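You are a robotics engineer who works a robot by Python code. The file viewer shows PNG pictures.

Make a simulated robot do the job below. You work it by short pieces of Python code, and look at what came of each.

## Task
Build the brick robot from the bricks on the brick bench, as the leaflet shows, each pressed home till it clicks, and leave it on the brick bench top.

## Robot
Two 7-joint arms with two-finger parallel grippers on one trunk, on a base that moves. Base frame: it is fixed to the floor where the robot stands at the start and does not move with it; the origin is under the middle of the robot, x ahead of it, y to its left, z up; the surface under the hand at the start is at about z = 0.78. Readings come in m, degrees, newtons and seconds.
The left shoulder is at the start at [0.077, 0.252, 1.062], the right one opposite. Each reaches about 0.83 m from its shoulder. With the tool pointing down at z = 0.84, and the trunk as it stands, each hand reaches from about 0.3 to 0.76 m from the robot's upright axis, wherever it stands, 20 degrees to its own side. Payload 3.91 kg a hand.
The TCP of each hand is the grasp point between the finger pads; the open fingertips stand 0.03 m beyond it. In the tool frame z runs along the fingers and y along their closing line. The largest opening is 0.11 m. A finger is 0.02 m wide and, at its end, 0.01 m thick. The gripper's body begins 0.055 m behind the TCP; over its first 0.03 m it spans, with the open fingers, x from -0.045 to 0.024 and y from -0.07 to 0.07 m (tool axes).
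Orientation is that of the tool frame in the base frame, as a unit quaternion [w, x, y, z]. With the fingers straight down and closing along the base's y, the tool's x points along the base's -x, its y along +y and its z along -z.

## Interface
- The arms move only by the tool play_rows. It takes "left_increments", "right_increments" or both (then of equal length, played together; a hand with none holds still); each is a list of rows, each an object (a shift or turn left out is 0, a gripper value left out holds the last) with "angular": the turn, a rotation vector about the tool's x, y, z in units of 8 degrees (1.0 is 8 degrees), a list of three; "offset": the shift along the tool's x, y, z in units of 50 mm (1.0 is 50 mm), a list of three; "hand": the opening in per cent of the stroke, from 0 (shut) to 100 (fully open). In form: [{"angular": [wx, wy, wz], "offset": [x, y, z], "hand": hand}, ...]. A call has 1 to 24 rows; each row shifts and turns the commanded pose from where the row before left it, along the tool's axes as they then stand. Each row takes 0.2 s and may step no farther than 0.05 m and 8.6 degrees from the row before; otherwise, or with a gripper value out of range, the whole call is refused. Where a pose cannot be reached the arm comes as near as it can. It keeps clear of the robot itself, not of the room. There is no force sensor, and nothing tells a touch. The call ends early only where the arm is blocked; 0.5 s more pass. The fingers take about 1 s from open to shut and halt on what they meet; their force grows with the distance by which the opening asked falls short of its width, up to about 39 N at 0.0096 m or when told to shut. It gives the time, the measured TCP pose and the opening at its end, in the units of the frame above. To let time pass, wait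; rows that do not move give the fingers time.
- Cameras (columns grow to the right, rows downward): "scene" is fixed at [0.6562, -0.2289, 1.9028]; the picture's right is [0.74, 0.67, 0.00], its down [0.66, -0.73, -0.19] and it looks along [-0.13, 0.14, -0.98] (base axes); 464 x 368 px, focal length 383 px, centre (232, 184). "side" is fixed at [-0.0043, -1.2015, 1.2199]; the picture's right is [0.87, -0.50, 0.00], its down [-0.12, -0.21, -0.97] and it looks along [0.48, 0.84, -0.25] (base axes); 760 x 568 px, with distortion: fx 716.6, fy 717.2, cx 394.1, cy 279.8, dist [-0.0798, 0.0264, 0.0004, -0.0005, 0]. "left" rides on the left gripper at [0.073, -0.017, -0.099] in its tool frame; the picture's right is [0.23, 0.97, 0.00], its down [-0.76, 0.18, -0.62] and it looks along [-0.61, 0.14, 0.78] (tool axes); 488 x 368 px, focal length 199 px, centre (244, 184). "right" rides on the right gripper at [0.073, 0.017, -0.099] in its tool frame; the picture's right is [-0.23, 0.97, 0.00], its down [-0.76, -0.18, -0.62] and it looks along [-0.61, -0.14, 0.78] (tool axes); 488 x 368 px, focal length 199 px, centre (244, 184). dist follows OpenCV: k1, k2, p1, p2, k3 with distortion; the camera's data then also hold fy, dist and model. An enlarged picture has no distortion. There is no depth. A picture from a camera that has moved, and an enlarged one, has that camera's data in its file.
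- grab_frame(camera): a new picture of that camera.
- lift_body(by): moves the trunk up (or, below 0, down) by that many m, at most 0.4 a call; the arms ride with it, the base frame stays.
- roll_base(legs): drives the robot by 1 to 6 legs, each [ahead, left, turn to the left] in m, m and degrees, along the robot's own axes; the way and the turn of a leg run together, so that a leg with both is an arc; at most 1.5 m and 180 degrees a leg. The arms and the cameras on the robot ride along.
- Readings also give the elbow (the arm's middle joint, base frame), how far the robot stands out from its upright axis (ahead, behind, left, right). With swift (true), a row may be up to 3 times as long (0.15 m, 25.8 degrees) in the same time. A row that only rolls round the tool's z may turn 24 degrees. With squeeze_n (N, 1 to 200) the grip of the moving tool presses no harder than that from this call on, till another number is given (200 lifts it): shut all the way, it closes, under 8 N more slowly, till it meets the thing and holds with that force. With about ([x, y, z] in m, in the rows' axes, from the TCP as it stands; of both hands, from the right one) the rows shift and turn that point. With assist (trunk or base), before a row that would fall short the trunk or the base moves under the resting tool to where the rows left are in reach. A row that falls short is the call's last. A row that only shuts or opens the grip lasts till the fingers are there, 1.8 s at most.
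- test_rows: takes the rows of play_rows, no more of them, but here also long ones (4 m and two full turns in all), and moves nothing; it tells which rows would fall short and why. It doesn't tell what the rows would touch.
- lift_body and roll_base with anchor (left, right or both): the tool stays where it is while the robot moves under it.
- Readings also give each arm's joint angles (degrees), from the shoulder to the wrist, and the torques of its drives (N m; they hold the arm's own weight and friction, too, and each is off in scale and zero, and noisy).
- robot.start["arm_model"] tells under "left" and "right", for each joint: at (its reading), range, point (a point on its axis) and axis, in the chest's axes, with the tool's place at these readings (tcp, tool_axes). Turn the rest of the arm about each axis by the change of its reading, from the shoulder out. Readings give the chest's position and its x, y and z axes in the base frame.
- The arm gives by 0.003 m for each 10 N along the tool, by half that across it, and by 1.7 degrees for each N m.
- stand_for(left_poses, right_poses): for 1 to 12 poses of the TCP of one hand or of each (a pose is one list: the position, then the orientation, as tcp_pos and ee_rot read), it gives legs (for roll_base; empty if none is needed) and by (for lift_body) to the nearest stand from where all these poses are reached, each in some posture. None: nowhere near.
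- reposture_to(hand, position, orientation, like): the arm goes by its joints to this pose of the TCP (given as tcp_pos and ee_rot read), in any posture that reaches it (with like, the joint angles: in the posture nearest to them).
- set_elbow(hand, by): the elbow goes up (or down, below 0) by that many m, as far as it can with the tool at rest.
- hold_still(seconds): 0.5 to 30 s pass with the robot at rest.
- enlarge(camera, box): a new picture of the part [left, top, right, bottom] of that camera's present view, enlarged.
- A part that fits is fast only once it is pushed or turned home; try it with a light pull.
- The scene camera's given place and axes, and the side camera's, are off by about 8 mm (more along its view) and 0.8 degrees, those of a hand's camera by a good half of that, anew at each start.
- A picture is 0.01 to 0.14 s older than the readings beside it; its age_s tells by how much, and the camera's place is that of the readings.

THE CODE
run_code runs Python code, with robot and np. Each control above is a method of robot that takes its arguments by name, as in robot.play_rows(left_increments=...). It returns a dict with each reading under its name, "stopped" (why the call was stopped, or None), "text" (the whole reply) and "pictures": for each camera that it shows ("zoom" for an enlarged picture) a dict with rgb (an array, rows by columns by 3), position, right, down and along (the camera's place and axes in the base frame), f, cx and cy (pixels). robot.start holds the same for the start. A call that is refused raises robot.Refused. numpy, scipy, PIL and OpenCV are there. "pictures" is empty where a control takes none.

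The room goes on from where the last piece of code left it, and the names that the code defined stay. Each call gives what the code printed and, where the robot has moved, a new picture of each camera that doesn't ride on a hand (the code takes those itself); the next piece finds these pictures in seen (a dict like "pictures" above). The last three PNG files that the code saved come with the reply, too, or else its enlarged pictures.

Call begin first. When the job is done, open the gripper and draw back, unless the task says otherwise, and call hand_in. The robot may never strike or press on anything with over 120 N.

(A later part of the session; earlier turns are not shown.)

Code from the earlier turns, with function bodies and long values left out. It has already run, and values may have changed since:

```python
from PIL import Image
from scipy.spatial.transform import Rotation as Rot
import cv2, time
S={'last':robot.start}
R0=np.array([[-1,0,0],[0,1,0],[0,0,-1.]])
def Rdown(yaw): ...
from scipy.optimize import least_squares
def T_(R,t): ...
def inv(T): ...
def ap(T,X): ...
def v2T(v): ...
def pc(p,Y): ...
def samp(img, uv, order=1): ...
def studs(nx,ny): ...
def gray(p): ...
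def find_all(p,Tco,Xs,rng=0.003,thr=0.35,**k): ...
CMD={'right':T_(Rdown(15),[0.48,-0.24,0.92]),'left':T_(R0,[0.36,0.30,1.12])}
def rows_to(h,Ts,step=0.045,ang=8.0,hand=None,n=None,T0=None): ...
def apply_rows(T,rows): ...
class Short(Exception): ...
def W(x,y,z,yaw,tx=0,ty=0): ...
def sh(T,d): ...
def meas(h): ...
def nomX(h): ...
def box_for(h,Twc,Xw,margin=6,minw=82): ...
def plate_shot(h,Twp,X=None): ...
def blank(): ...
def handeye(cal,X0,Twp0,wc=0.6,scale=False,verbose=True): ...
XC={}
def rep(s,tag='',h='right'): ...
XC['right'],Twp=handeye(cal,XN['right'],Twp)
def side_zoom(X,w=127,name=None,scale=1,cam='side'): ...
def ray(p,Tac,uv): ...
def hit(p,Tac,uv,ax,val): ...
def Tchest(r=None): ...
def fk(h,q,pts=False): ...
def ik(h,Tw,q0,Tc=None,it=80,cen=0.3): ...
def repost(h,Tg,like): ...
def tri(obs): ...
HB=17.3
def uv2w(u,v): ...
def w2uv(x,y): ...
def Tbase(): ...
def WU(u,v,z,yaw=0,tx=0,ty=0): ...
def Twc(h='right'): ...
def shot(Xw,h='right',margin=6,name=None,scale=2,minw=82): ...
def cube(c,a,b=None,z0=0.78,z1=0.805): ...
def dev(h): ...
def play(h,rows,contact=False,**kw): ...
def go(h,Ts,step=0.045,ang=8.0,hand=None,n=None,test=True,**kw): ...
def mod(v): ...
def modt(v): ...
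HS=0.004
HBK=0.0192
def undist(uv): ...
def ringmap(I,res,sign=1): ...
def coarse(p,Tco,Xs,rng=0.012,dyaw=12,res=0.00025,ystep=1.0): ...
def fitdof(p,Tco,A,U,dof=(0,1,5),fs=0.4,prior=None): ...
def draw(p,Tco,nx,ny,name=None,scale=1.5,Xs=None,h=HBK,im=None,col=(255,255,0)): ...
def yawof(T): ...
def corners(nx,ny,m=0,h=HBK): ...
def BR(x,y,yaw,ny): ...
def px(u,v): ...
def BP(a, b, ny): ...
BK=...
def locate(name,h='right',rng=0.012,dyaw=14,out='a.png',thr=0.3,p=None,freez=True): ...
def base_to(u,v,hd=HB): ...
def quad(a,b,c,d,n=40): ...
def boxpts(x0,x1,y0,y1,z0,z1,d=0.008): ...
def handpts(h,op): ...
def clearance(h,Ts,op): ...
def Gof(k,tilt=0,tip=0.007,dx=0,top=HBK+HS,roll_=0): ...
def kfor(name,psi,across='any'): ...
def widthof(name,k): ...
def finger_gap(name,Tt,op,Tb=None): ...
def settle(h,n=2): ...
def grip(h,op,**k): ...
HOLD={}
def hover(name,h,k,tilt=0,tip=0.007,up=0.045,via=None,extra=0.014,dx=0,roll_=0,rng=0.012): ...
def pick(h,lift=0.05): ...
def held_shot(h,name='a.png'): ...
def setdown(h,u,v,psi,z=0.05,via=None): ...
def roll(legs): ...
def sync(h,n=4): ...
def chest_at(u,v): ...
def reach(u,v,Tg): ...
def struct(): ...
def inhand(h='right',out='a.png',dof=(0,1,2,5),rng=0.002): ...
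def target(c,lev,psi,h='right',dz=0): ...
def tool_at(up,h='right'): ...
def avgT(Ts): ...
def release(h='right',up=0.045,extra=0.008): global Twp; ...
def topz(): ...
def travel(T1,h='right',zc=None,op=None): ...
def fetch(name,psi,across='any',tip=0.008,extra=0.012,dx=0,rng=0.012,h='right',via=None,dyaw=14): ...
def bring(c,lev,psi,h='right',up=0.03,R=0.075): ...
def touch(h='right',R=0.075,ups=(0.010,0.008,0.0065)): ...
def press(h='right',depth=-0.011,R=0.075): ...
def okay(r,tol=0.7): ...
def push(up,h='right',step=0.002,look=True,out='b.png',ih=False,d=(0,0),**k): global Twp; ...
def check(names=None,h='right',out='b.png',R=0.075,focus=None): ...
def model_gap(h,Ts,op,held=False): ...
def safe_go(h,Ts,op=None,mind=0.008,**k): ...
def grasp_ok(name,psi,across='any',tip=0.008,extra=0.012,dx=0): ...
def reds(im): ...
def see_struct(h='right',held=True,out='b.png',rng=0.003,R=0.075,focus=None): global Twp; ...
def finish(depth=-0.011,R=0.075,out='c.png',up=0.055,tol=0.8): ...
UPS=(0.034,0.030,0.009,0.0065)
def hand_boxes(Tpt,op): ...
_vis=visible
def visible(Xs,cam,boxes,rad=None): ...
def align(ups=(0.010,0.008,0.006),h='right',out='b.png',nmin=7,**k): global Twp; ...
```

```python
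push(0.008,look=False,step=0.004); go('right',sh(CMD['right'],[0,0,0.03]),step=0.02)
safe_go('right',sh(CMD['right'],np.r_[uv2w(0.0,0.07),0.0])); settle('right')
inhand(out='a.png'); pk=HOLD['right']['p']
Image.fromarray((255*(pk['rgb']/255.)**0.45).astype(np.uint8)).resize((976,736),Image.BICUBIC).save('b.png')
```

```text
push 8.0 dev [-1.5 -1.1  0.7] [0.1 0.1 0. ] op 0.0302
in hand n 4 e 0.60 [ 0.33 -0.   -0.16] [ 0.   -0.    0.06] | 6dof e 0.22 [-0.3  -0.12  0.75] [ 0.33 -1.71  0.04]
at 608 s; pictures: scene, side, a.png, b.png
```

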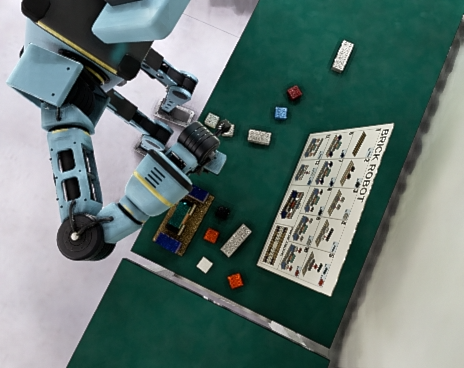

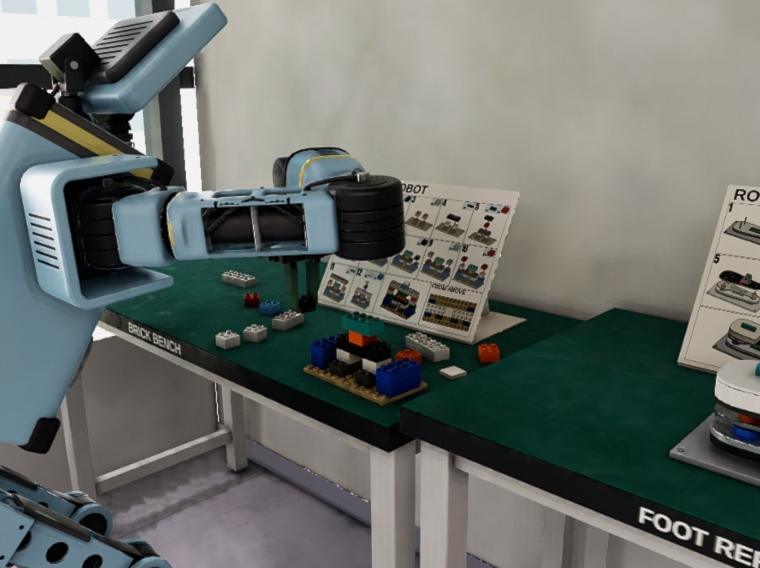

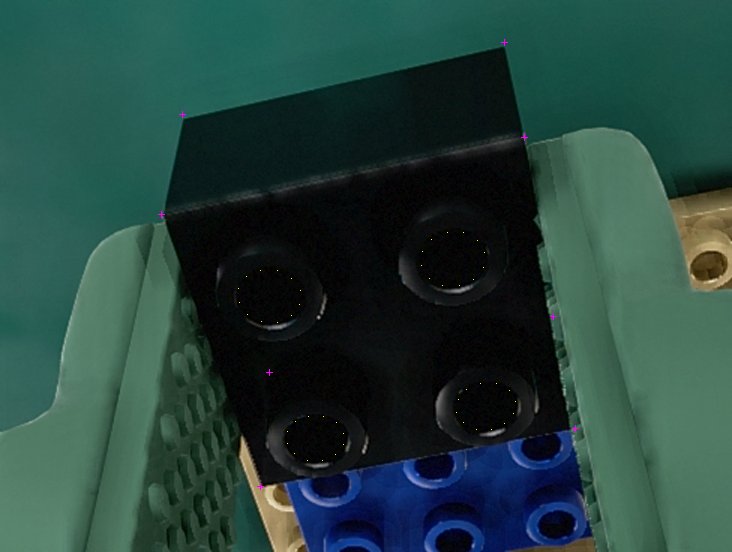

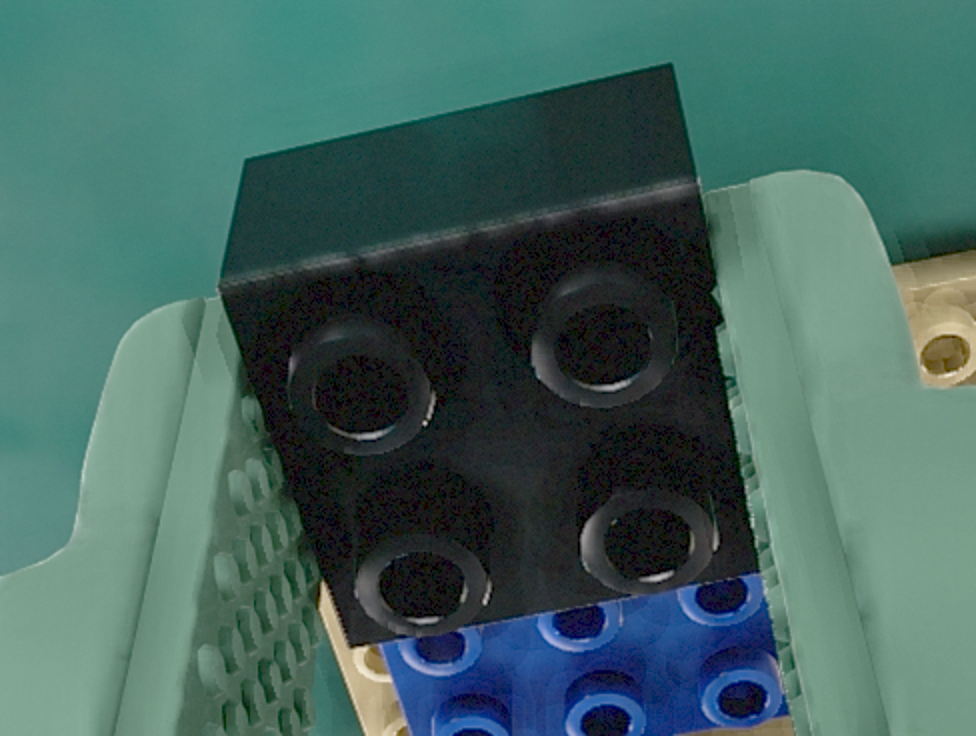

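```python
def box_edges(a,b,z1,z0,c=(0,0)):
    # returns list of (P0,P1,n1,n2): edges with the two face normals
    E=[]; ex,ey,ez=np.eye(3); c=np.array([c[0],c[1],0])
    for s in(-1,1):
        for z,nz in((z1,ez),(z0,-ez)):
            E.append((c+[s*a,-b,z],c+[s*a,b,z],s*ex,nz)); E.append((c+[-a,s*b,z],c+[a,s*b,z],s*ey,nz))
        for t in(-1,1): E.append((c+[s*a,t*b,z0],c+[s*a,t*b,z1],s*ex,t*ey))
    return E
def edge_pts(E,cam,d=0.0015,crease=False,trim=0.0012):
    P=[];D=[];I=[];Tt=[]
    for k,(A,B,n1,n2) in enumerate(E):
        f1=(cam-A)@n1>0; f2=(cam-A)@n2>0
        if not(f1 or f2) or (f1 and f2 and not crease): continue
        L=np.linalg.norm(B-A); n=max(2,int((L-2*trim)/d))
        for t in np.linspace(trim/L,1-trim/L,n): P.append(A+(B-A)*t); D.append((B-A)/L); I.append(k); Tt.append(t)
    return np.array(P),np.array(D),np.array(I),np.array(Tt)
def edge_meas(p,Tco,P,D,rng=4,thr=0.12):
    if 'gm' not in p: p['gm']=cv2.GaussianBlur((p['rgb'].astype(np.float32)/255)**0.8,(0,0),0.6)
    u=pc(p,ap(Tco,P)); t=pc(p,ap(Tco,P+D*1e-4))-u; t/=np.linalg.norm(t,axis=1)[:,None]; n=np.stack([-t[:,1],t[:,0]],1)
    s=np.arange(-rng-1,rng+1.01,0.25)
    prof=sum(samp(p['gm'],u[:,None]+n[:,None]*s[None,:,None]+t[:,None]*k) for k in(-1.5,0,1.5))/3
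    g=np.linalg.norm(prof[:,4:]-prof[:,:-4],axis=2); sc=s[2:-2]; j=g.argmax(1); r=np.arange(len(j))
    ok=(j>0)&(j<g.shape[1]-1)&(g[r,j]>thr*0.25); j=np.clip(j,1,g.shape[1]-2)
    w=np.clip(g-0.6*g[r,j][:,None],0,None)*(np.abs(sc[None]-sc[j][:,None])<1.6); off=(w*sc).sum(1)/(w.sum(1)+1e-9)
    H,W_=p['rgb'].shape[:2]; ok&=(u[:,0]>5)&(u[:,0]<W_-5)&(u[:,1]>5)&(u[:,1]<H-5)
    return u+n*off[:,None],n,ok
def stud_boxes(Xs): return [(np.eye(4),X+[-.005,-.005,-HS],X+[.005,.005,0]) for X in Xs]
for nm in ['s1','teal','b1','b2','b3','b4','w3','w4','o2','foot1','k1']:
    b=BK[nm]; p=b['p']; Tco=inv(p['T'])@b['Tv']; ny=b['ny']; cam=inv(Tco)[:3,3]
    v=np.r_[np.zeros(6),0.01565,HS,HBK]
    Ef=lambda v:box_edges(v[6],v[6]+(ny-2)*.008,-v[7],-v[7]-v[8])
    A,U,Sc=find_all(p,Tco,studs(2,ny),0.001,0.3)
    for it in range(3):
        T=Tco@v2T(v[:6]); P,D,I,Tt=edge_pts(Ef(v),cam); m=_vis(P,cam,stud_boxes(studs(2,ny)),0.0003); Q,N,ok=edge_meas(p,T,P,D); ok&=m
        def f(v):
            E=Ef(v); Pn=np.array([E[i][0]+(E[i][1]-E[i][0])*t for i,t in zip(I[ok],Tt[ok])]); T=Tco@v2T(v[:6])
            return np.r_[((pc(p,ap(T,Pn))-Q[ok])*N[ok]).sum(1),(pc(p,ap(T,A))-U).ravel(),v[3:5]/0.003*0.3,(v[8]-HBK)*1e4]
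        s=least_squares(f,v,loss='cauchy',f_scale=0.4,x_scale=0.001); v=s.x
    print(nm,'n',ok.sum(),'rms %.2f'%np.median(np.abs(s.fun[:ok.sum()])),'d',(v[:3]*1e3).round(2),np.degrees(v[3:6]).round(2),'a,hs,h',(v[6:]*1e3).round(2))
blank()
```

```text
s1 n 144 rms 0.03 d [ 0.07 -0.02  0.11] [ 0.1   0.03 -0.06] a,hs,h [15.7   3.7  19.21]
teal n 127 rms 0.12 d [-0.02 -0.36 -0.71] [-0.46  0.07  0.09] a,hs,h [15.92  3.69 19.21]
b1 n 114 rms 0.08 d [ 0.39 -0.12  0.73] [ 0.2  -0.13 -0.07] a,hs,h [15.63  3.73 19.19]
b2 n 140 rms 0.10 d [ 0.43 -0.18  0.88] [ 0.04  0.03 -0.04] a,hs,h [15.58  3.73 19.18]
b3 n 103 rms 0.11 d [-0.31  0.09  0.56] [-0.48  0.06 -0.13] a,hs,h [15.66  3.87 19.18]
b4 n 114 rms 0.11 d [-0.48  0.11  0.92] [-0.17  0.01 -0.  ] a,hs,h [15.62  4.02 19.2 ]
w3 n 98 rms 0.12 d [-0.06 -0.06  0.1 ] [ 0.19 -0.04  0.14] a,hs,h [15.77  3.97 19.2 ]
w4 n 98 rms 0.13 d [-0.07 -0.3  -0.6 ] [-0.48  0.08  0.  ] a,hs,h [15.91  4.25 19.19]
o2 n 98 rms 0.19 d [ 0.37 -0.07 -0.76] [-0.01 -1.06  0.07] a,hs,h [15.95  4.48 19.19]
foot1 n 90 rms 0.16 d [ 0.16  0.62 -1.27] [ 0.44 -0.2   0.09] a,hs,h [16.07  4.24 19.2 ]
k1 n 74 rms 0.30 d [ 0.03 -0.36 -0.69] [ 0.03  0.35 -0.15] a,hs,h [15.7   4.28 19.2 ]
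at 608 s; pictures: z.png
```

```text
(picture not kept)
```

```python
AH=0.01578
def inhand(h='right',out='a.png',dof=(0,1,2,5),rng=0.002,p=None):
    H=HOLD[h]; ny=BK[H['name']]['ny']; Xs=studs(2,ny); Gm=H.get('Gm',H['G'])
    Tb=CMD[h]@inv(Gm); p=p or shot(ap(Tb,corners(2,ny,0.002)),h,2); Tco=inv(XC[h])@inv(Gm); dof=list(dof)
    for r_ in (rng,0.0008):
        A,U,Sc=find_all(p,Tco,Xs,r_,0.35); Tco,e=fitdof(p,Tco,A,U,dof,prior=[.002,.002,.002,.02,.02,.02])
    Ts=Tco.copy(); E=box_edges(AH,AH+(ny-2)*.008,-HS,-HS-HBK)
    for it in range(2):
        cam=inv(Tco)[:3,3]; P,D,I,Tt=edge_pts(E,cam); Tbt=inv(XC[h]@Tco)
        m=_vis(P,cam,stud_boxes(Xs),0.0003)&_vis(P,cam,hand_boxes(Tbt,S['last'][h+'_opening']-0.001),0.0006)
        Q,N,ok=edge_meas(p,Tco,P,D,5); ok&=m
        def T(v): w=np.zeros(6); w[dof]=v; return Tco@v2T(w)
        f=lambda v:np.r_[((pc(p,ap(T(v),P[ok]))-Q[ok])*N[ok]).sum(1),(pc(p,ap(T(v),A))-U).ravel()]
        s=least_squares(f,np.zeros(len(dof)),loss='soft_l1',f_scale=0.4,x_scale=0.001); Tco=T(s.x)
    H['Gm']=inv(XC[h]@Tco); H['p']=p; H['Tco']=Tco; draw(p,Tco,2,ny,out); D0=inv(H['G'])
    f=lambda D:(((D[:3,3]-D0[:3,3])*1e3).round(2),np.degrees(Rot.from_matrix(D[:3,:3]@D0[:3,:3].T).as_rotvec())[2].round(2))
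    print('in hand studs',len(A),*f(XC[h]@Ts),'| with',ok.sum(),'edge pts e %.2f'%np.median(np.abs(s.fun)),*f(XC[h]@Tco))
inhand(p=pk)
def raycorr(ep,ztrue,h='right'):
    H=HOLD[h]; r=ap(inv(Twp)@CMD[h]@XC[h],[0,0,0])-ap(H['Tpb'],[0,0,-HS]); r=r/r[2]
    return ep+r*np.clip(ztrue-ep[2],-1,1)
def seat(R=0.14,ups=(0.012,0.009,0.0065),test=-0.004,zin=2.9,tries=4,h='right',bias=(0,0)):
    H=HOLD[h]; align(ups,h,R=R); d=np.array(bias,float)*1e-3
    for i in range(tries):
        ep,er=push(0.002,R=R,d=d); ec=raycorr(ep,3.8); z0=ep[2]; print('  corrected',ec.round(2))
        if np.hypot(*ec[:2])<0.5 or i>=2:
            ep,er=push(test,R=R,d=d,out=None)
            if ep[2]<z0-0.5: H['Tseat']=sh(H['Tseat'],H['Twp'][:3,:3]@np.r_[d,0]); return ep,er
            ec=raycorr(ep,4.0); print('  not entering',ec.round(2))
        push(0.007,look=False,d=d,step=0.004); d=d-0.7*ec[:2]*1e-3
    raise Short('no entry')
def home(depth=-0.011,R=0.14,out='c.png',up=0.055,tol=0.8):
    ep,er=push(depth,ih=True,R=R)
    if not(ep[2]<tol and np.hypot(*ep[:2])<1.0): raise Short('not seated')
    nm=HOLD['right']['name']; release(up=up); grip('right',min(0.11,widthof(nm,HOLD['right']['k'])+0.05)); check([nm],out=out,R=R)
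Twp=HOLD['right']['Twp'].copy(); safe_go('right',[tool_at(0.038),tool_at(0.02)]); seat()
```

```text
in hand studs 4 [ 0.34 -0.   -0.16] 0.06 | with 54 edge pts e 0.19 [-0.78 -0.18  1.17] -0.02
struct n 11 e 0.19 max 0.58 shift [ 0.1  0.4 -0.5] | brick off [-0.08 -0.42 12.49] [ 0.01 -0.15 -0.1 ]
struct n 8 e 0.32 max 0.81 shift [-0.4 -0.6  0.4] | brick off [0.36 0.6  8.69] [ 0.04 -0.2  -0.1 ]
struct n 9 e 0.32 max 0.78 shift [-0.4 -0.6 -0.6] | brick off [0.47 0.63 7.14] [ 0.01 -0.14 -0.1 ]
push 2.0 dev [-2.  -0.6 -0.1] [ 0.2 -0.1 -0.5] op 0.0302
struct n 7 e 0.33 max 1.05 shift [-0.1  0.7 -0.2] | brick off [ 0.04 -0.72  2.23] [ 0.02 -0.08 -0.02]
  corrected [ 0.17 -0.08  3.23]
push -4.0 dev [-0.5 -0.4  2.9] [ 0.  -0.3 -0.5] op 0.0302
struct n 7 e 0.33 max 0.73 shift [-0.1  0.7  0.1] | brick off [ 0.   -0.71 -1.19] [-0.01 -0.22 -0.  ]
at 615 s; pictures: scene, side, a.png, b.png
```

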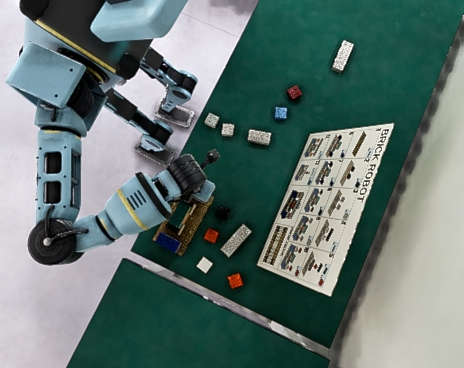

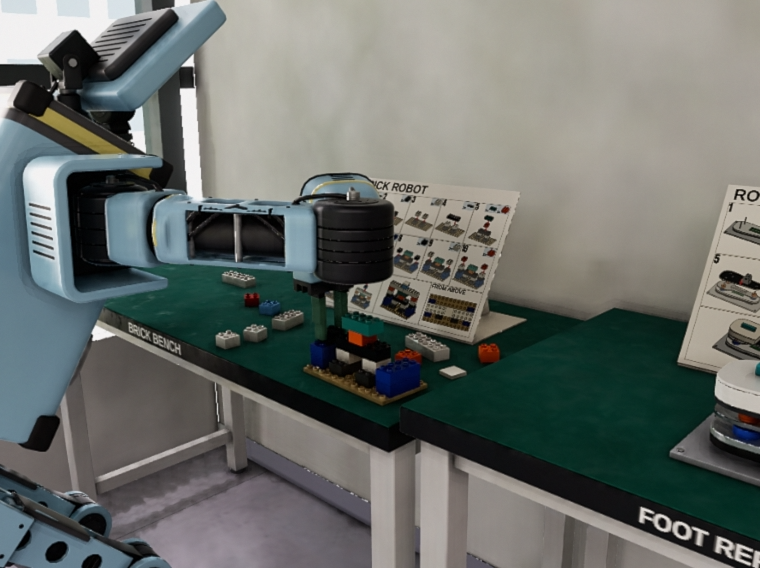

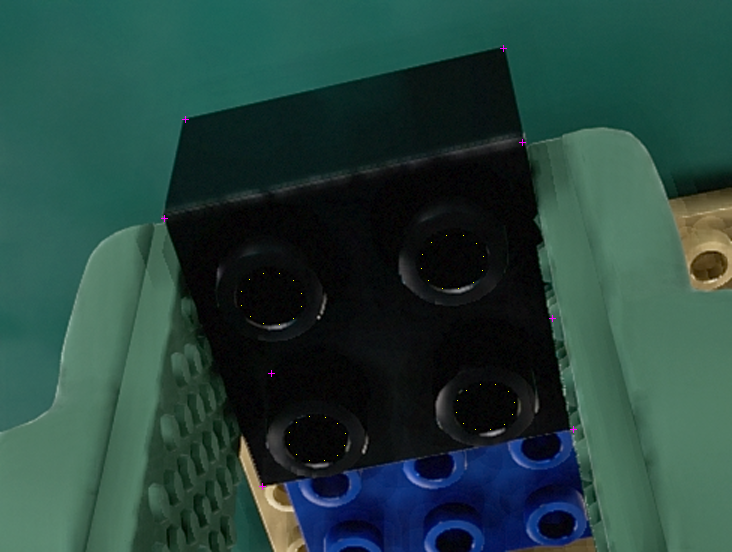

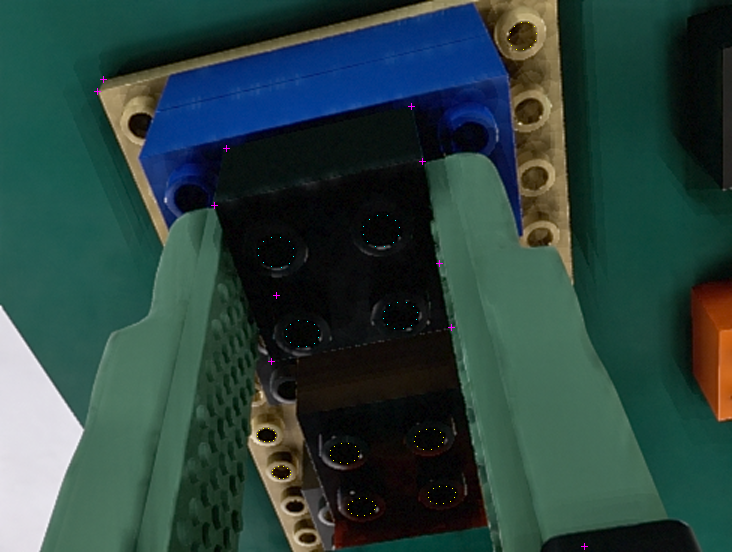

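```python
AH=0.01564
home(-0.012)
assert grasp_ok('k2',179)>0.012
def yaw_rel(T): return (yawof(T@T_(R0,[0,0,0]))-HB+130)%360-130
def travel(T1,h='right',zc=None,op=None):
    zc=zc or topz()+0.03+0.008+0.025
    T0=CMD[h]; z=max(zc,min(T0[2,3],T1[2,3])); way=[]
    a=T0.copy(); a[2,3]=max(z,T0[2,3]); b=T1.copy(); b[2,3]=max(z,T1[2,3])
    if a[2,3]>T0[2,3]+1e-4: way.append(a)
    y0=yaw_rel(T0); y1=yaw_rel(T1)
    if abs(y1-y0)>150: way.append(T_(Rdown(HB+(y0+y1)/2),(a[:3,3]+b[:3,3])/2))
    way.append(b); return way
fetch('k2',179,tip=0.0085); bring((0,-80),3,90,up=0.04,R=0.14); seat()
```

```text
push -12.0 dev [-0.4 -0.4 10.8] [ 0.3 -0.1 -0.5] op 0.0302
in hand studs 4 [ 0.34  0.01 -0.24] 0.08 | with 48 edge pts e 0.36 [-0.02  0.    0.07] 0.02
struct n 6 e 0.23 max 0.56 shift [-0.1  0.5  0.5] | brick off [ 0.23  0.09 -0.27] [ 0.27 -0.16 -0.04]
struct n 43 e 0.18 max 0.63 shift [-0.9  0.9  0.3]
k1 n 3 z only -0.08 (e 0.20) xyz [0.07 0.3  0.66] yaw -0.21
k2 psi -180 finger (np.float64(0.0217), 'o3') model 0.032 leaflet 0.095 ik 0.2453 margin 0
k2 k 2 psi -180 finger gap (np.float64(0.0217), 'o3')
k2 coarse 0.73 n 4 sc 0.65 e 0.17 pos [ 561.8974 -159.3046  802.8321] yaw 17.72 moved [ 1.7689  1.3973 -0.3679]
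closed on 0.0304 dev (array([-0.7974,  0.5046, -0.7321]), array([-0.1486,  0.2089, -0.2248]))
lifted 0.0304
in hand studs 4 [-0.35 -0.01 -1.07] 0.12 | with 52 edge pts e 0.22 [-0.38 -0.04 -0.96] -0.01
target footprint x,y studs 2 2
struct n 13 e 0.11 max 0.22 shift [ 0.6 -0.9 -0.1] | brick off [-0.98  0.49 39.71] [ 0.32  0.03 -0.29]
struct n 7 e 0.12 max 0.25 shift [ 0.6  0.4 -0.2] | brick off [-0.21 -0.27 12.38] [-0.12  0.01  0.24]
struct n 8 e 0.27 max 0.84 shift [-0.2  0.2  0.6] | brick off [-0.28 -0.11  8.59] [-0.17 -0.18 -0.28]
struct n 10 e 0.38 max 0.98 shift [-1.1 -0.2  0.1] | brick off [0.63 0.38 6.71] [-0.22 -0.16 -0.29]
push 2.0 dev [-1.8 -1.8  1.3] [ 0.3 -0.  -0. ] op 0.0304
struct n 7 e 0.09 max 0.18 shift [ 0.3 -0.4 -0.4] | brick off [0.1  0.29 3.35] [0.21 0.18 0.21]
  corrected [ 0.05 -0.01  3.8 ]
push -4.0 dev [-1.6 -1.5  4.4] [ 0.3 -0.  -0.2] op 0.0304
struct n 8 e 0.37 max 1.28 shift [ 0.1 -0.4  0.1] | brick off [ 0.05  0.31 -0.01] [0.18 0.01 0.13]
at 647 s; pictures: scene, side, c.png, a.png, b.png
```

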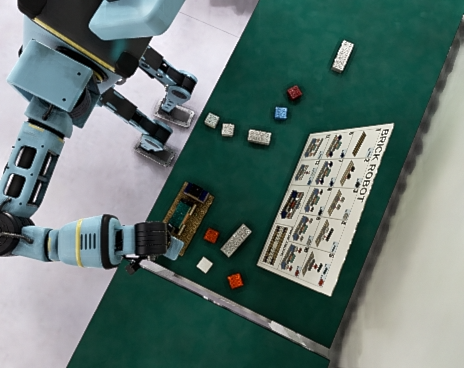

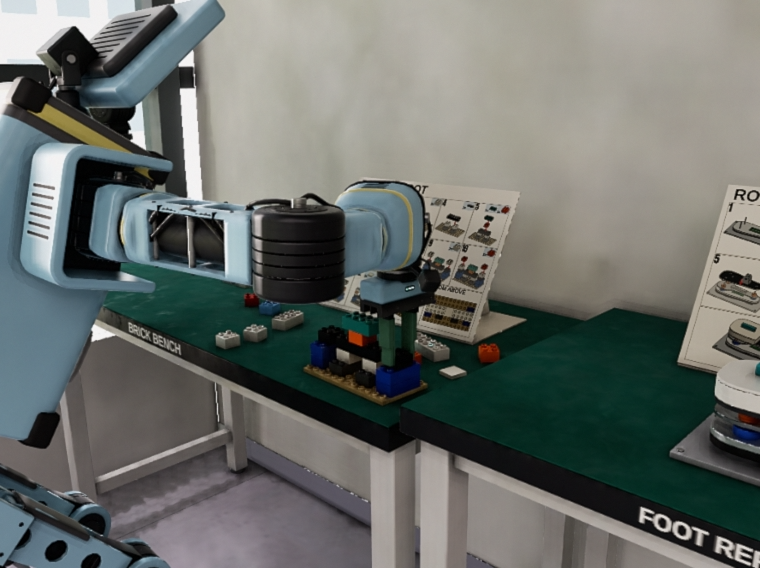

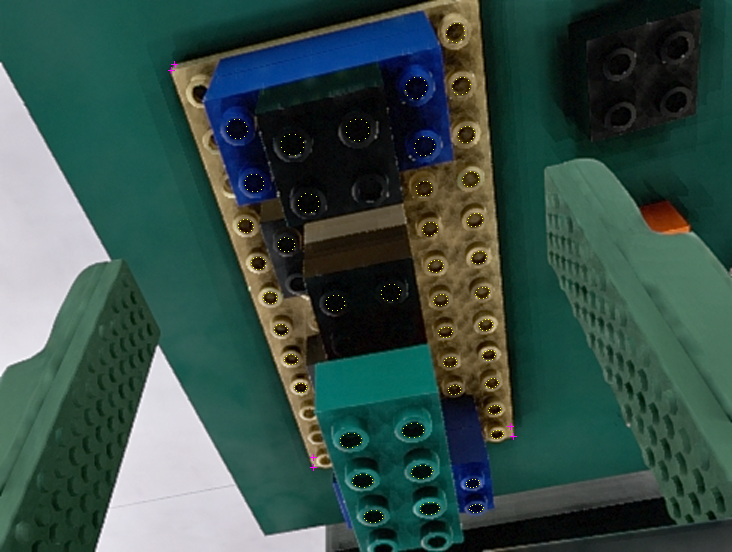

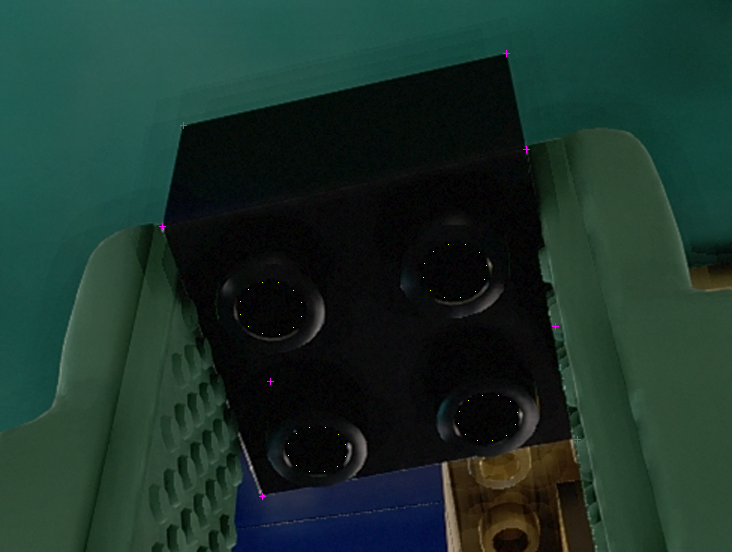

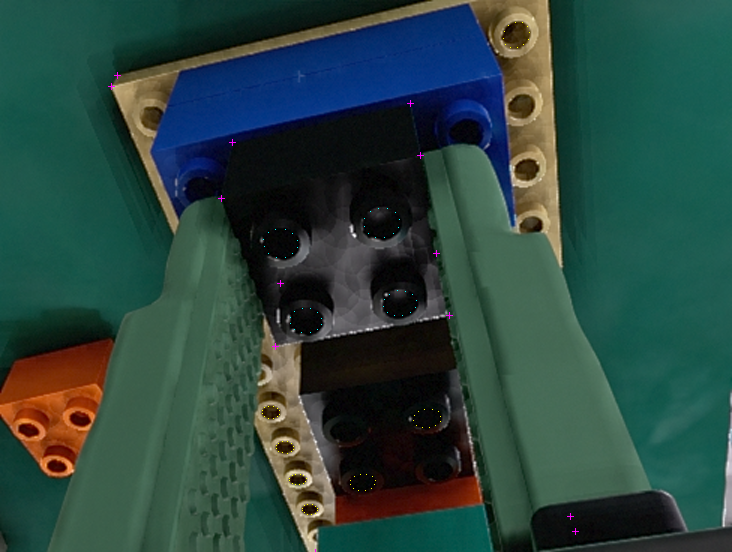

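```python
home(-0.011)
for n in ['w1','w2']: grasp_ok(n,0)
fetch('w2',17,tip=0.0085); print('elbow',S['last']['right_elbow']); bring((0,80),4,0,up=0.04,R=0.09); seat(R=0.09)
```

```text
push -11.0 dev [-1.7 -1.5 11.1] [ 0.3 -0.  -0.2] op 0.0304
in hand studs 4 [-0.87 -0.15 -0.83] 0.26 | with 47 edge pts e 0.26 [-0.29 -0.01 -1.23] 0.01
struct n 7 e 0.28 max 0.76 shift [ 0.1 -0.5  0.3] | brick off [ 0.    0.26 -0.13] [ 0.14 -0.05  0.1 ]
struct n 38 e 0.19 max 0.61 shift [ 0.9 -0.  -0.6]
k2 n 4 z only 0.39 (e 0.21) xyz [ 0.01  0.38 -0.42] yaw 0.18
w1 psi -4 finger (np.float64(0.0298), 'w2') model 0.146 leaflet 0.255 ik 0.0000 margin 15
w2 psi 17 finger (np.float64(0.0198), 'w1') model 0.137 leaflet 0.197 ik 0.0000 margin 24
w2 k 3 psi 17 finger gap (np.float64(0.0198), 'w1')
w2 coarse 0.99 n 4 sc 0.84 e 0.08 pos [405.1424  35.3827 802.8977] yaw 125.99 moved [ 4.4924 -0.6673 -0.3023]
closed on 0.0306 dev (array([-0.7424, -0.3827,  0.4023]), array([-0.109 , -0.0354, -0.2449]))
lifted 0.0306
in hand studs 4 [-0.11 -0.11  0.19] -0.49 | with 54 edge pts e 0.32 [ 0.31  0.01 -0.84] 0.07
elbow [0.4646, -0.2641, 1.0284]
target footprint x,y studs 2 2
struct n 28 e 0.20 max 0.81 shift [-0.5 -1.   0.5] | brick off [ 0.08  0.97 39.52] [ 0.02 -0.34 -0.11]
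struct n 26 e 0.19 max 0.53 shift [ 0.3  0.4 -0.2] | brick off [ 0.02 -0.11 11.86] [-0.24  0.12 -0.14]
struct n 26 e 0.19 max 0.42 shift [ 0.3  0.4 -0.1] | brick off [-0.01 -0.11  8.81] [-0.24  0.12 -0.14]
struct n 26 e 0.17 max 0.40 shift [-0.4  0.1  0.2] | brick off [ 0.15 -0.25  6.4 ] [ 0.1  -0.    0.18]
push 2.0 dev [-1.3 -0.7  2.1] [ 0.1  0.2 -0.1] op 0.0306
struct n 26 e 0.16 max 0.40 shift [-0.2 -0.1  0.4] | brick off [-0.14  0.04  3.8 ] [ 0.11 -0.04  0.2 ]
  corrected [-0.14  0.04  3.8 ]
push -4.0 dev [-1.5  0.6  5.5] [-0.   0.  -0.1] op 0.0306
struct n 26 e 0.16 max 0.40 shift [-0.2  0.   1. ] | brick off [-0.15 -0.02  0.44] [ 0.01 -0.13  0.18]
at 670 s; pictures: scene, side, c.png, a.png, b.png
```

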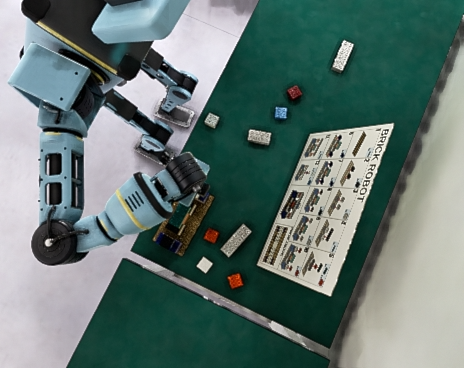

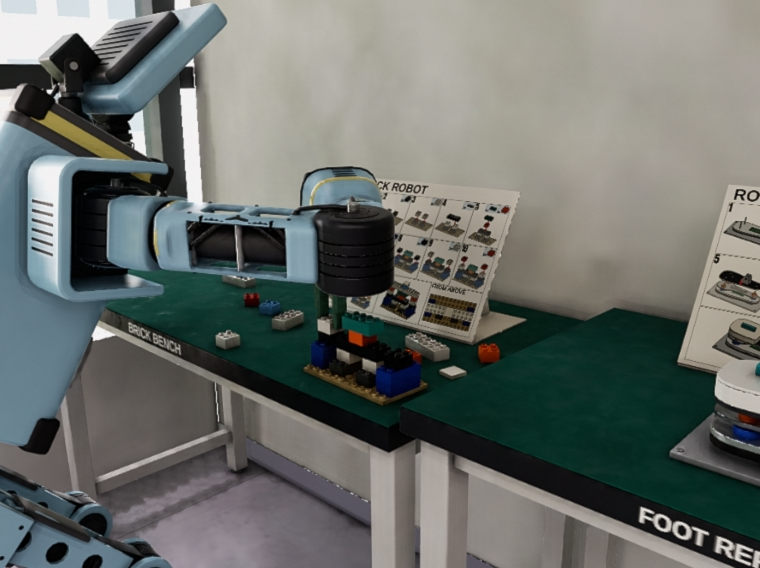

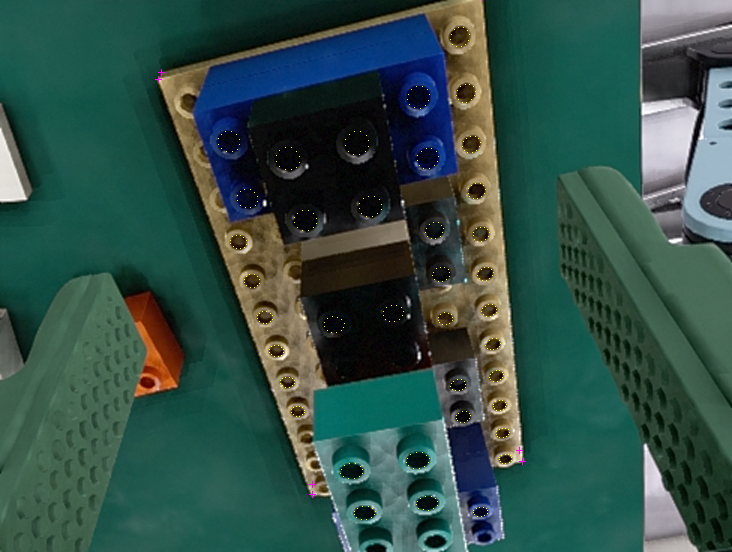

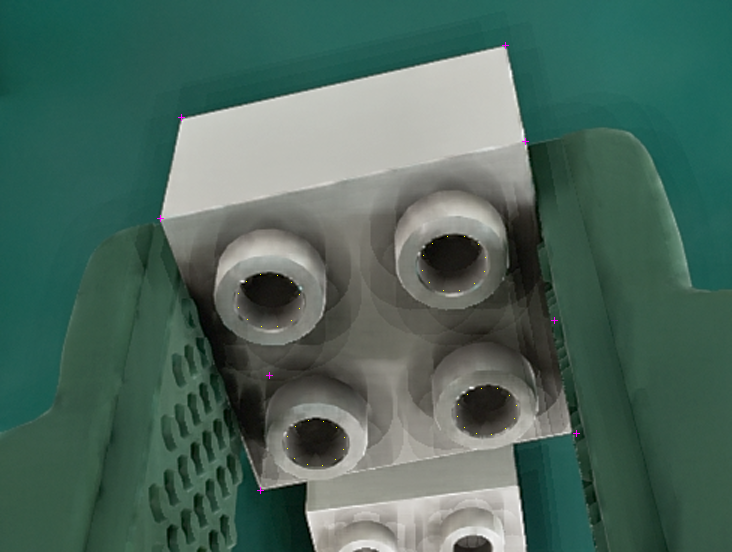

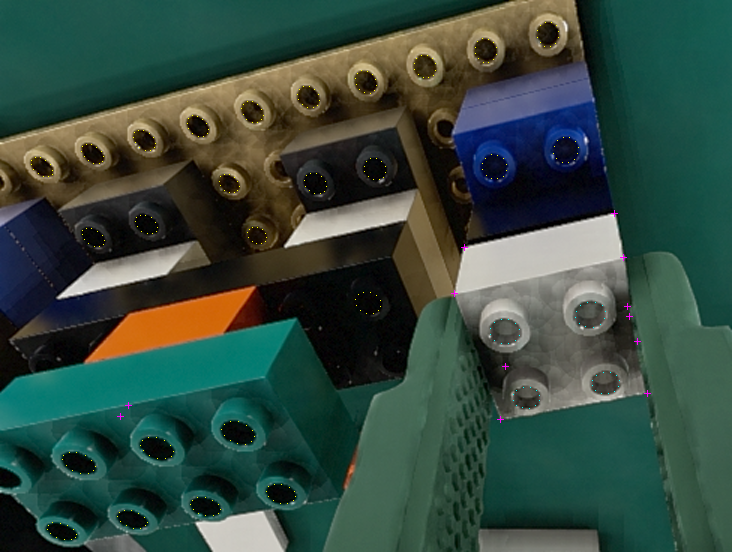

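```python
home(R=0.09)
fetch('w1',-4,tip=0.0085); print('elbow',S['last']['right_elbow']); bring((0,-80),4,0,up=0.04,R=0.09); seat(R=0.09); home(R=0.09)
grasp_ok('o3',179)
for psi in (-47,43,133): grasp_ok('o1',psi)
ps=side_zoom(ap(Twp,[0,0.0,0.04])+[-0.008,0.004,0],150,'a.png',1.2)
```

```text
push -11.0 dev [-1.4  0.6 12.5] [-0.   0.  -0.1] op 0.0306
in hand studs 4 [-0.15 -0.16  0.22] -0.24 | with 54 edge pts e 0.31 [ 0.33  0.01 -0.88] 0.06
struct n 26 e 0.17 max 0.45 shift [-0.3  0.   1. ] | brick off [-0.17 -0.01  0.45] [-0.   -0.16  0.18]
struct n 29 e 0.16 max 0.37 shift [ 0.3 -0.6 -0.1]
w2 n 4 z only 0.18 (e 0.22) xyz [-0.04 -0.05  0.25] yaw 0.39
w1 k 3 psi -4 finger gap (np.float64(0.1057), 'w24')
w1 coarse 0.98 n 4 sc 0.80 e 0.14 pos [348.4221  27.0494 803.4971] yaw 105.36 moved [2.7221 0.0994 0.2971]
closed on 0.0305 dev (array([-0.3221, -0.8494, -0.4971]), array([-0.1289,  0.0983, -0.1896]))
lifted 0.0305
in hand studs 4 [-0.15 -0.08  0.49] -0.33 | with 54 edge pts e 0.34 [ 0.17  0.02 -0.39] 0.08
elbow [0.4679, -0.2568, 1.0437]
target footprint x,y studs 2 2
struct n 28 e 0.27 max 0.97 shift [-0.4  0.5  0.4] | brick off [ 1.   -0.61 39.51] [0.04 0.12 0.3 ]
struct n 22 e 0.25 max 0.60 shift [-1.   0.2 -0. ] | brick off [ 0.47 -0.59 11.62] [ 0.3  -0.32 -0.09]
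struct n 25 e 0.33 max 0.88 shift [ 0.  -0.4 -0.7] | brick off [-0.04  0.34  9.6 ] [ 0.04  0.14 -0.11]
struct n 24 e 0.28 max 0.82 shift [ 0.1 -0.3 -0.2] | brick off [-0.05  0.27  6.6 ] [ 0.07  0.13 -0.06]
push 2.0 dev [-1.4 -0.4  0.9] [ 0.1 -0.  -0.5] op 0.0305
struct n 24 e 0.21 max 0.63 shift [ 0.1 -0.4 -0.8] | brick off [-0.12  0.31  3.6 ] [ 0.04  0.05 -0.07]
  corrected [-0.24  0.34  3.8 ]
push -4.0 dev [-0.8 -1.1  4. ] [ 0.1 -0.1 -0.5] op 0.0305
struct n 24 e 0.34 max 1.09 shift [-0.1 -0.4 -0.3] | brick off [-0.13  0.37  0.26] [-0.01 -0.03 -0.1 ]
push -11.0 dev [-0.8 -1.  11. ] [ 0.1 -0.1 -0.5] op 0.0305
in hand studs 4 [-0.21 -0.13  0.48] -0.33 | with 54 edge pts e 0.31 [ 0.12  0.   -0.41] 0.1
struct n 23 e 0.27 max 0.56 shift [-0.2 -0.4 -0.2] | brick off [-0.1   0.35  0.26] [-0.04 -0.09 -0.13]
struct n 30 e 0.39 max 1.28 shift [ 0.3 -0.2 -0.1]
w1 n 4 z only -0.05 (e 0.52) xyz [ 0.03  0.2  -0.02] yaw 0.04
o3 psi -180 finger (np.float64(0.0301), 's1') model 0.031 leaflet 0.097 ik 0.1704 margin 0
o1 psi -47 finger (np.float64(0.0612), 's1') model 0.119 leaflet 0.027 ik 0.0000 margin 27
o1 psi 43 finger (np.float64(0.0352), 's1') model 0.110 leaflet 0.058 ik 0.0000 margin 27
o1 psi 133 finger (np.float64(0.0612), 's1') model 0.118 leaflet 0.027 ik 0.0000 margin 28
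at 700 s; pictures: scene, side, b.png, c.png, a.png
```

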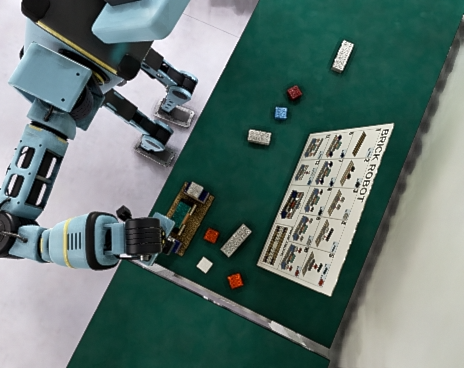

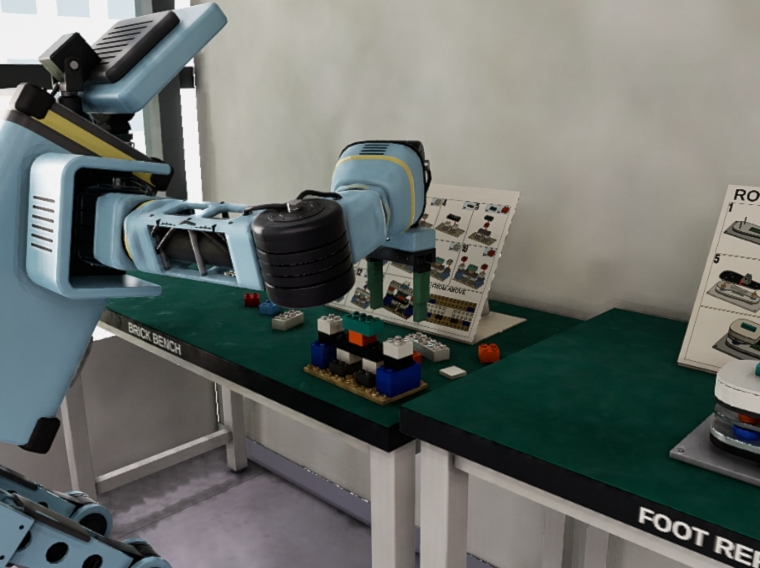

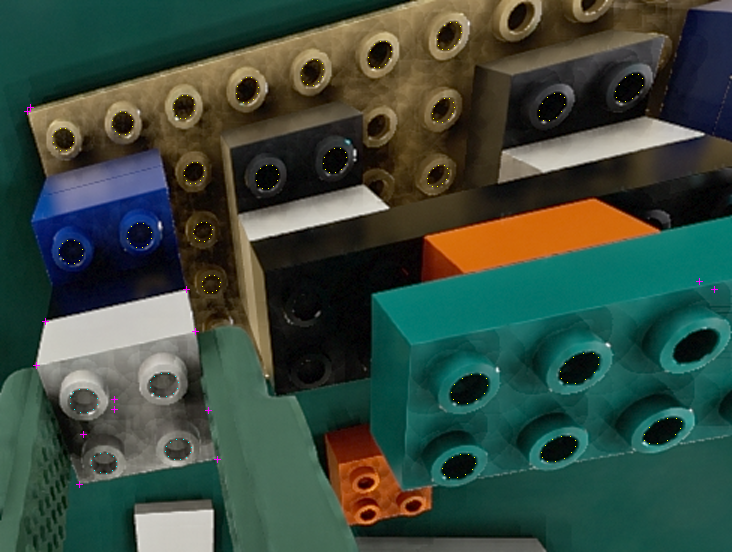

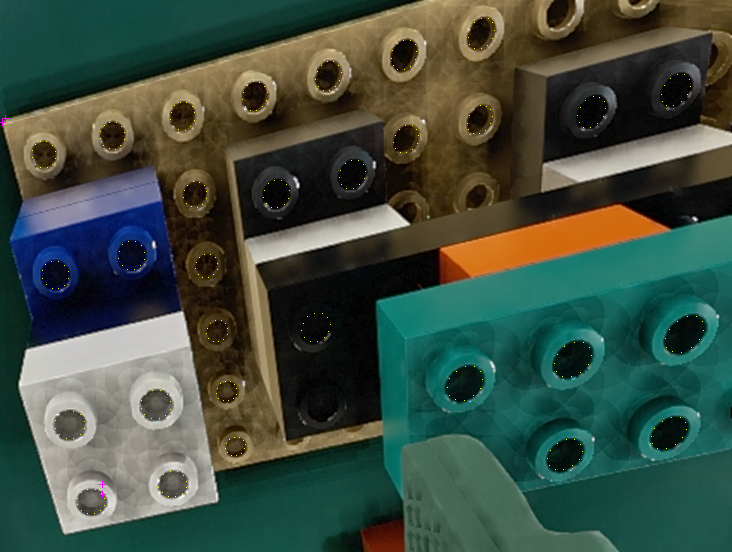

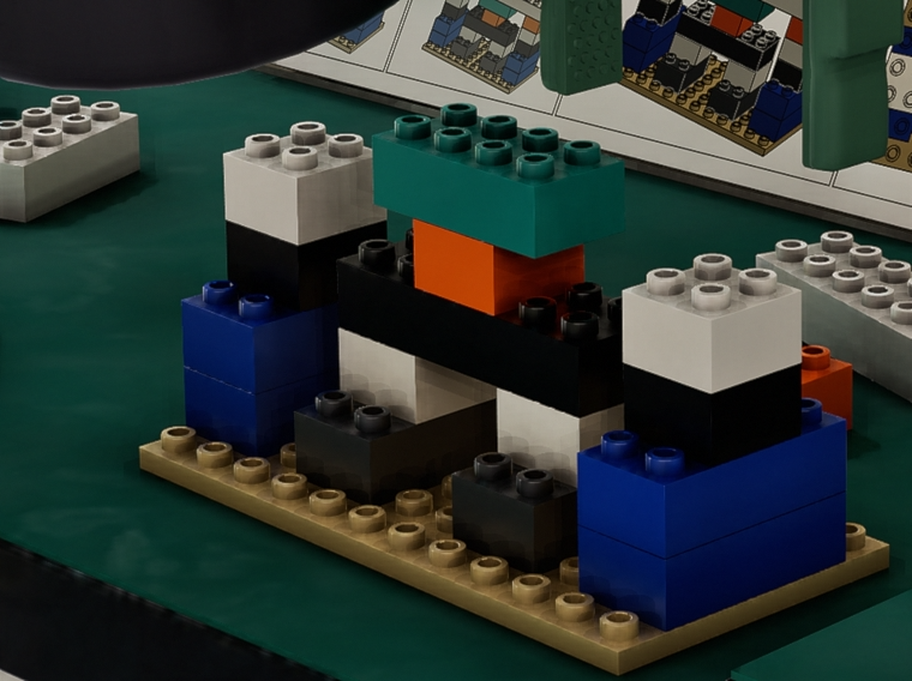

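```python
fetch('o3',179,tip=0.0085); bring((0,80),5,0,up=0.04,R=0.09); seat(R=0.09); home(R=0.09)
```

```text
o3 k 1 psi -180 finger gap (np.float64(0.0301), 's1')
o3 coarse 1.00 n 4 sc 0.86 e 0.06 pos [ 582.515  -227.2472  803.1986] yaw 107.35 moved [ 1.5703  0.2879 -0.0014]
closed on 0.0303 dev (array([-1.615 , -1.9528, -2.5986]), array([ 0.2093,  0.1478, -0.3268]))
lifted 0.0303
in hand studs 4 [ 0.17 -0.13 -1.28] -0.23 | with 56 edge pts e 0.34 [ 0.79  0.02 -2.28] 0.11
target footprint x,y studs 2 2
struct n 29 e 0.19 max 0.87 shift [0.4 0.1 0.8] | brick off [-0.06  0.32 38.9 ] [-0.21  0.16 -0.02]
struct n 25 e 0.15 max 0.40 shift [ 0.3  0.2 -0.3] | brick off [ 0.    0.09 11.99] [-0.22  0.2  -0.  ]
struct n 24 e 0.14 max 0.42 shift [-0.3 -0.1  0.1] | brick off [-0.01  0.04  9.  ] [ 0.04 -0.24  0.01]
struct n 26 e 0.16 max 0.38 shift [-0.4 -0.1 -0. ] | brick off [0.07 0.09 6.55] [ 0.02 -0.22  0.  ]
push 2.0 dev [-1.4 -0.2  1.9] [ 0.1 -0.3 -0.2] op 0.0303
struct n 26 e 0.16 max 0.47 shift [-0.4 -0.   0.1] | brick off [-0.2  -0.    3.82] [ 0.01 -0.33  0.11]
  corrected [-0.18 -0.01  3.8 ]
push -4.0 dev [-0.9 -0.9  4.4] [ 0.1 -0.3 -0.1] op 0.0303
struct n 26 e 0.18 max 0.50 shift [-0.5 -0.1 -0.2] | brick off [-0.14  0.03  0.62] [ 0.03 -0.28  0.16]
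push -11.0 dev [-0.7 -0.9 11.3] [ 0.1 -0.3 -0.1] op 0.0303
in hand studs 4 [ 0.26 -0.13 -1.31] -0.25 | with 56 edge pts e 0.30 [ 0.71  0.05 -2.17] -0.02
struct n 26 e 0.15 max 0.41 shift [-0.5 -0.1 -0.3] | brick off [-0.09  0.06  0.48] [ 0.04 -0.31  0.31]
struct n 31 e 0.24 max 0.84 shift [-0.1  0.4 -0.2]
o3 n 4 z only 0.64 (e 0.39) xyz [ 0.25 -0.18  0.06] yaw 0.37
at 730 s; pictures: scene, side, a.png, b.png, c.png
```

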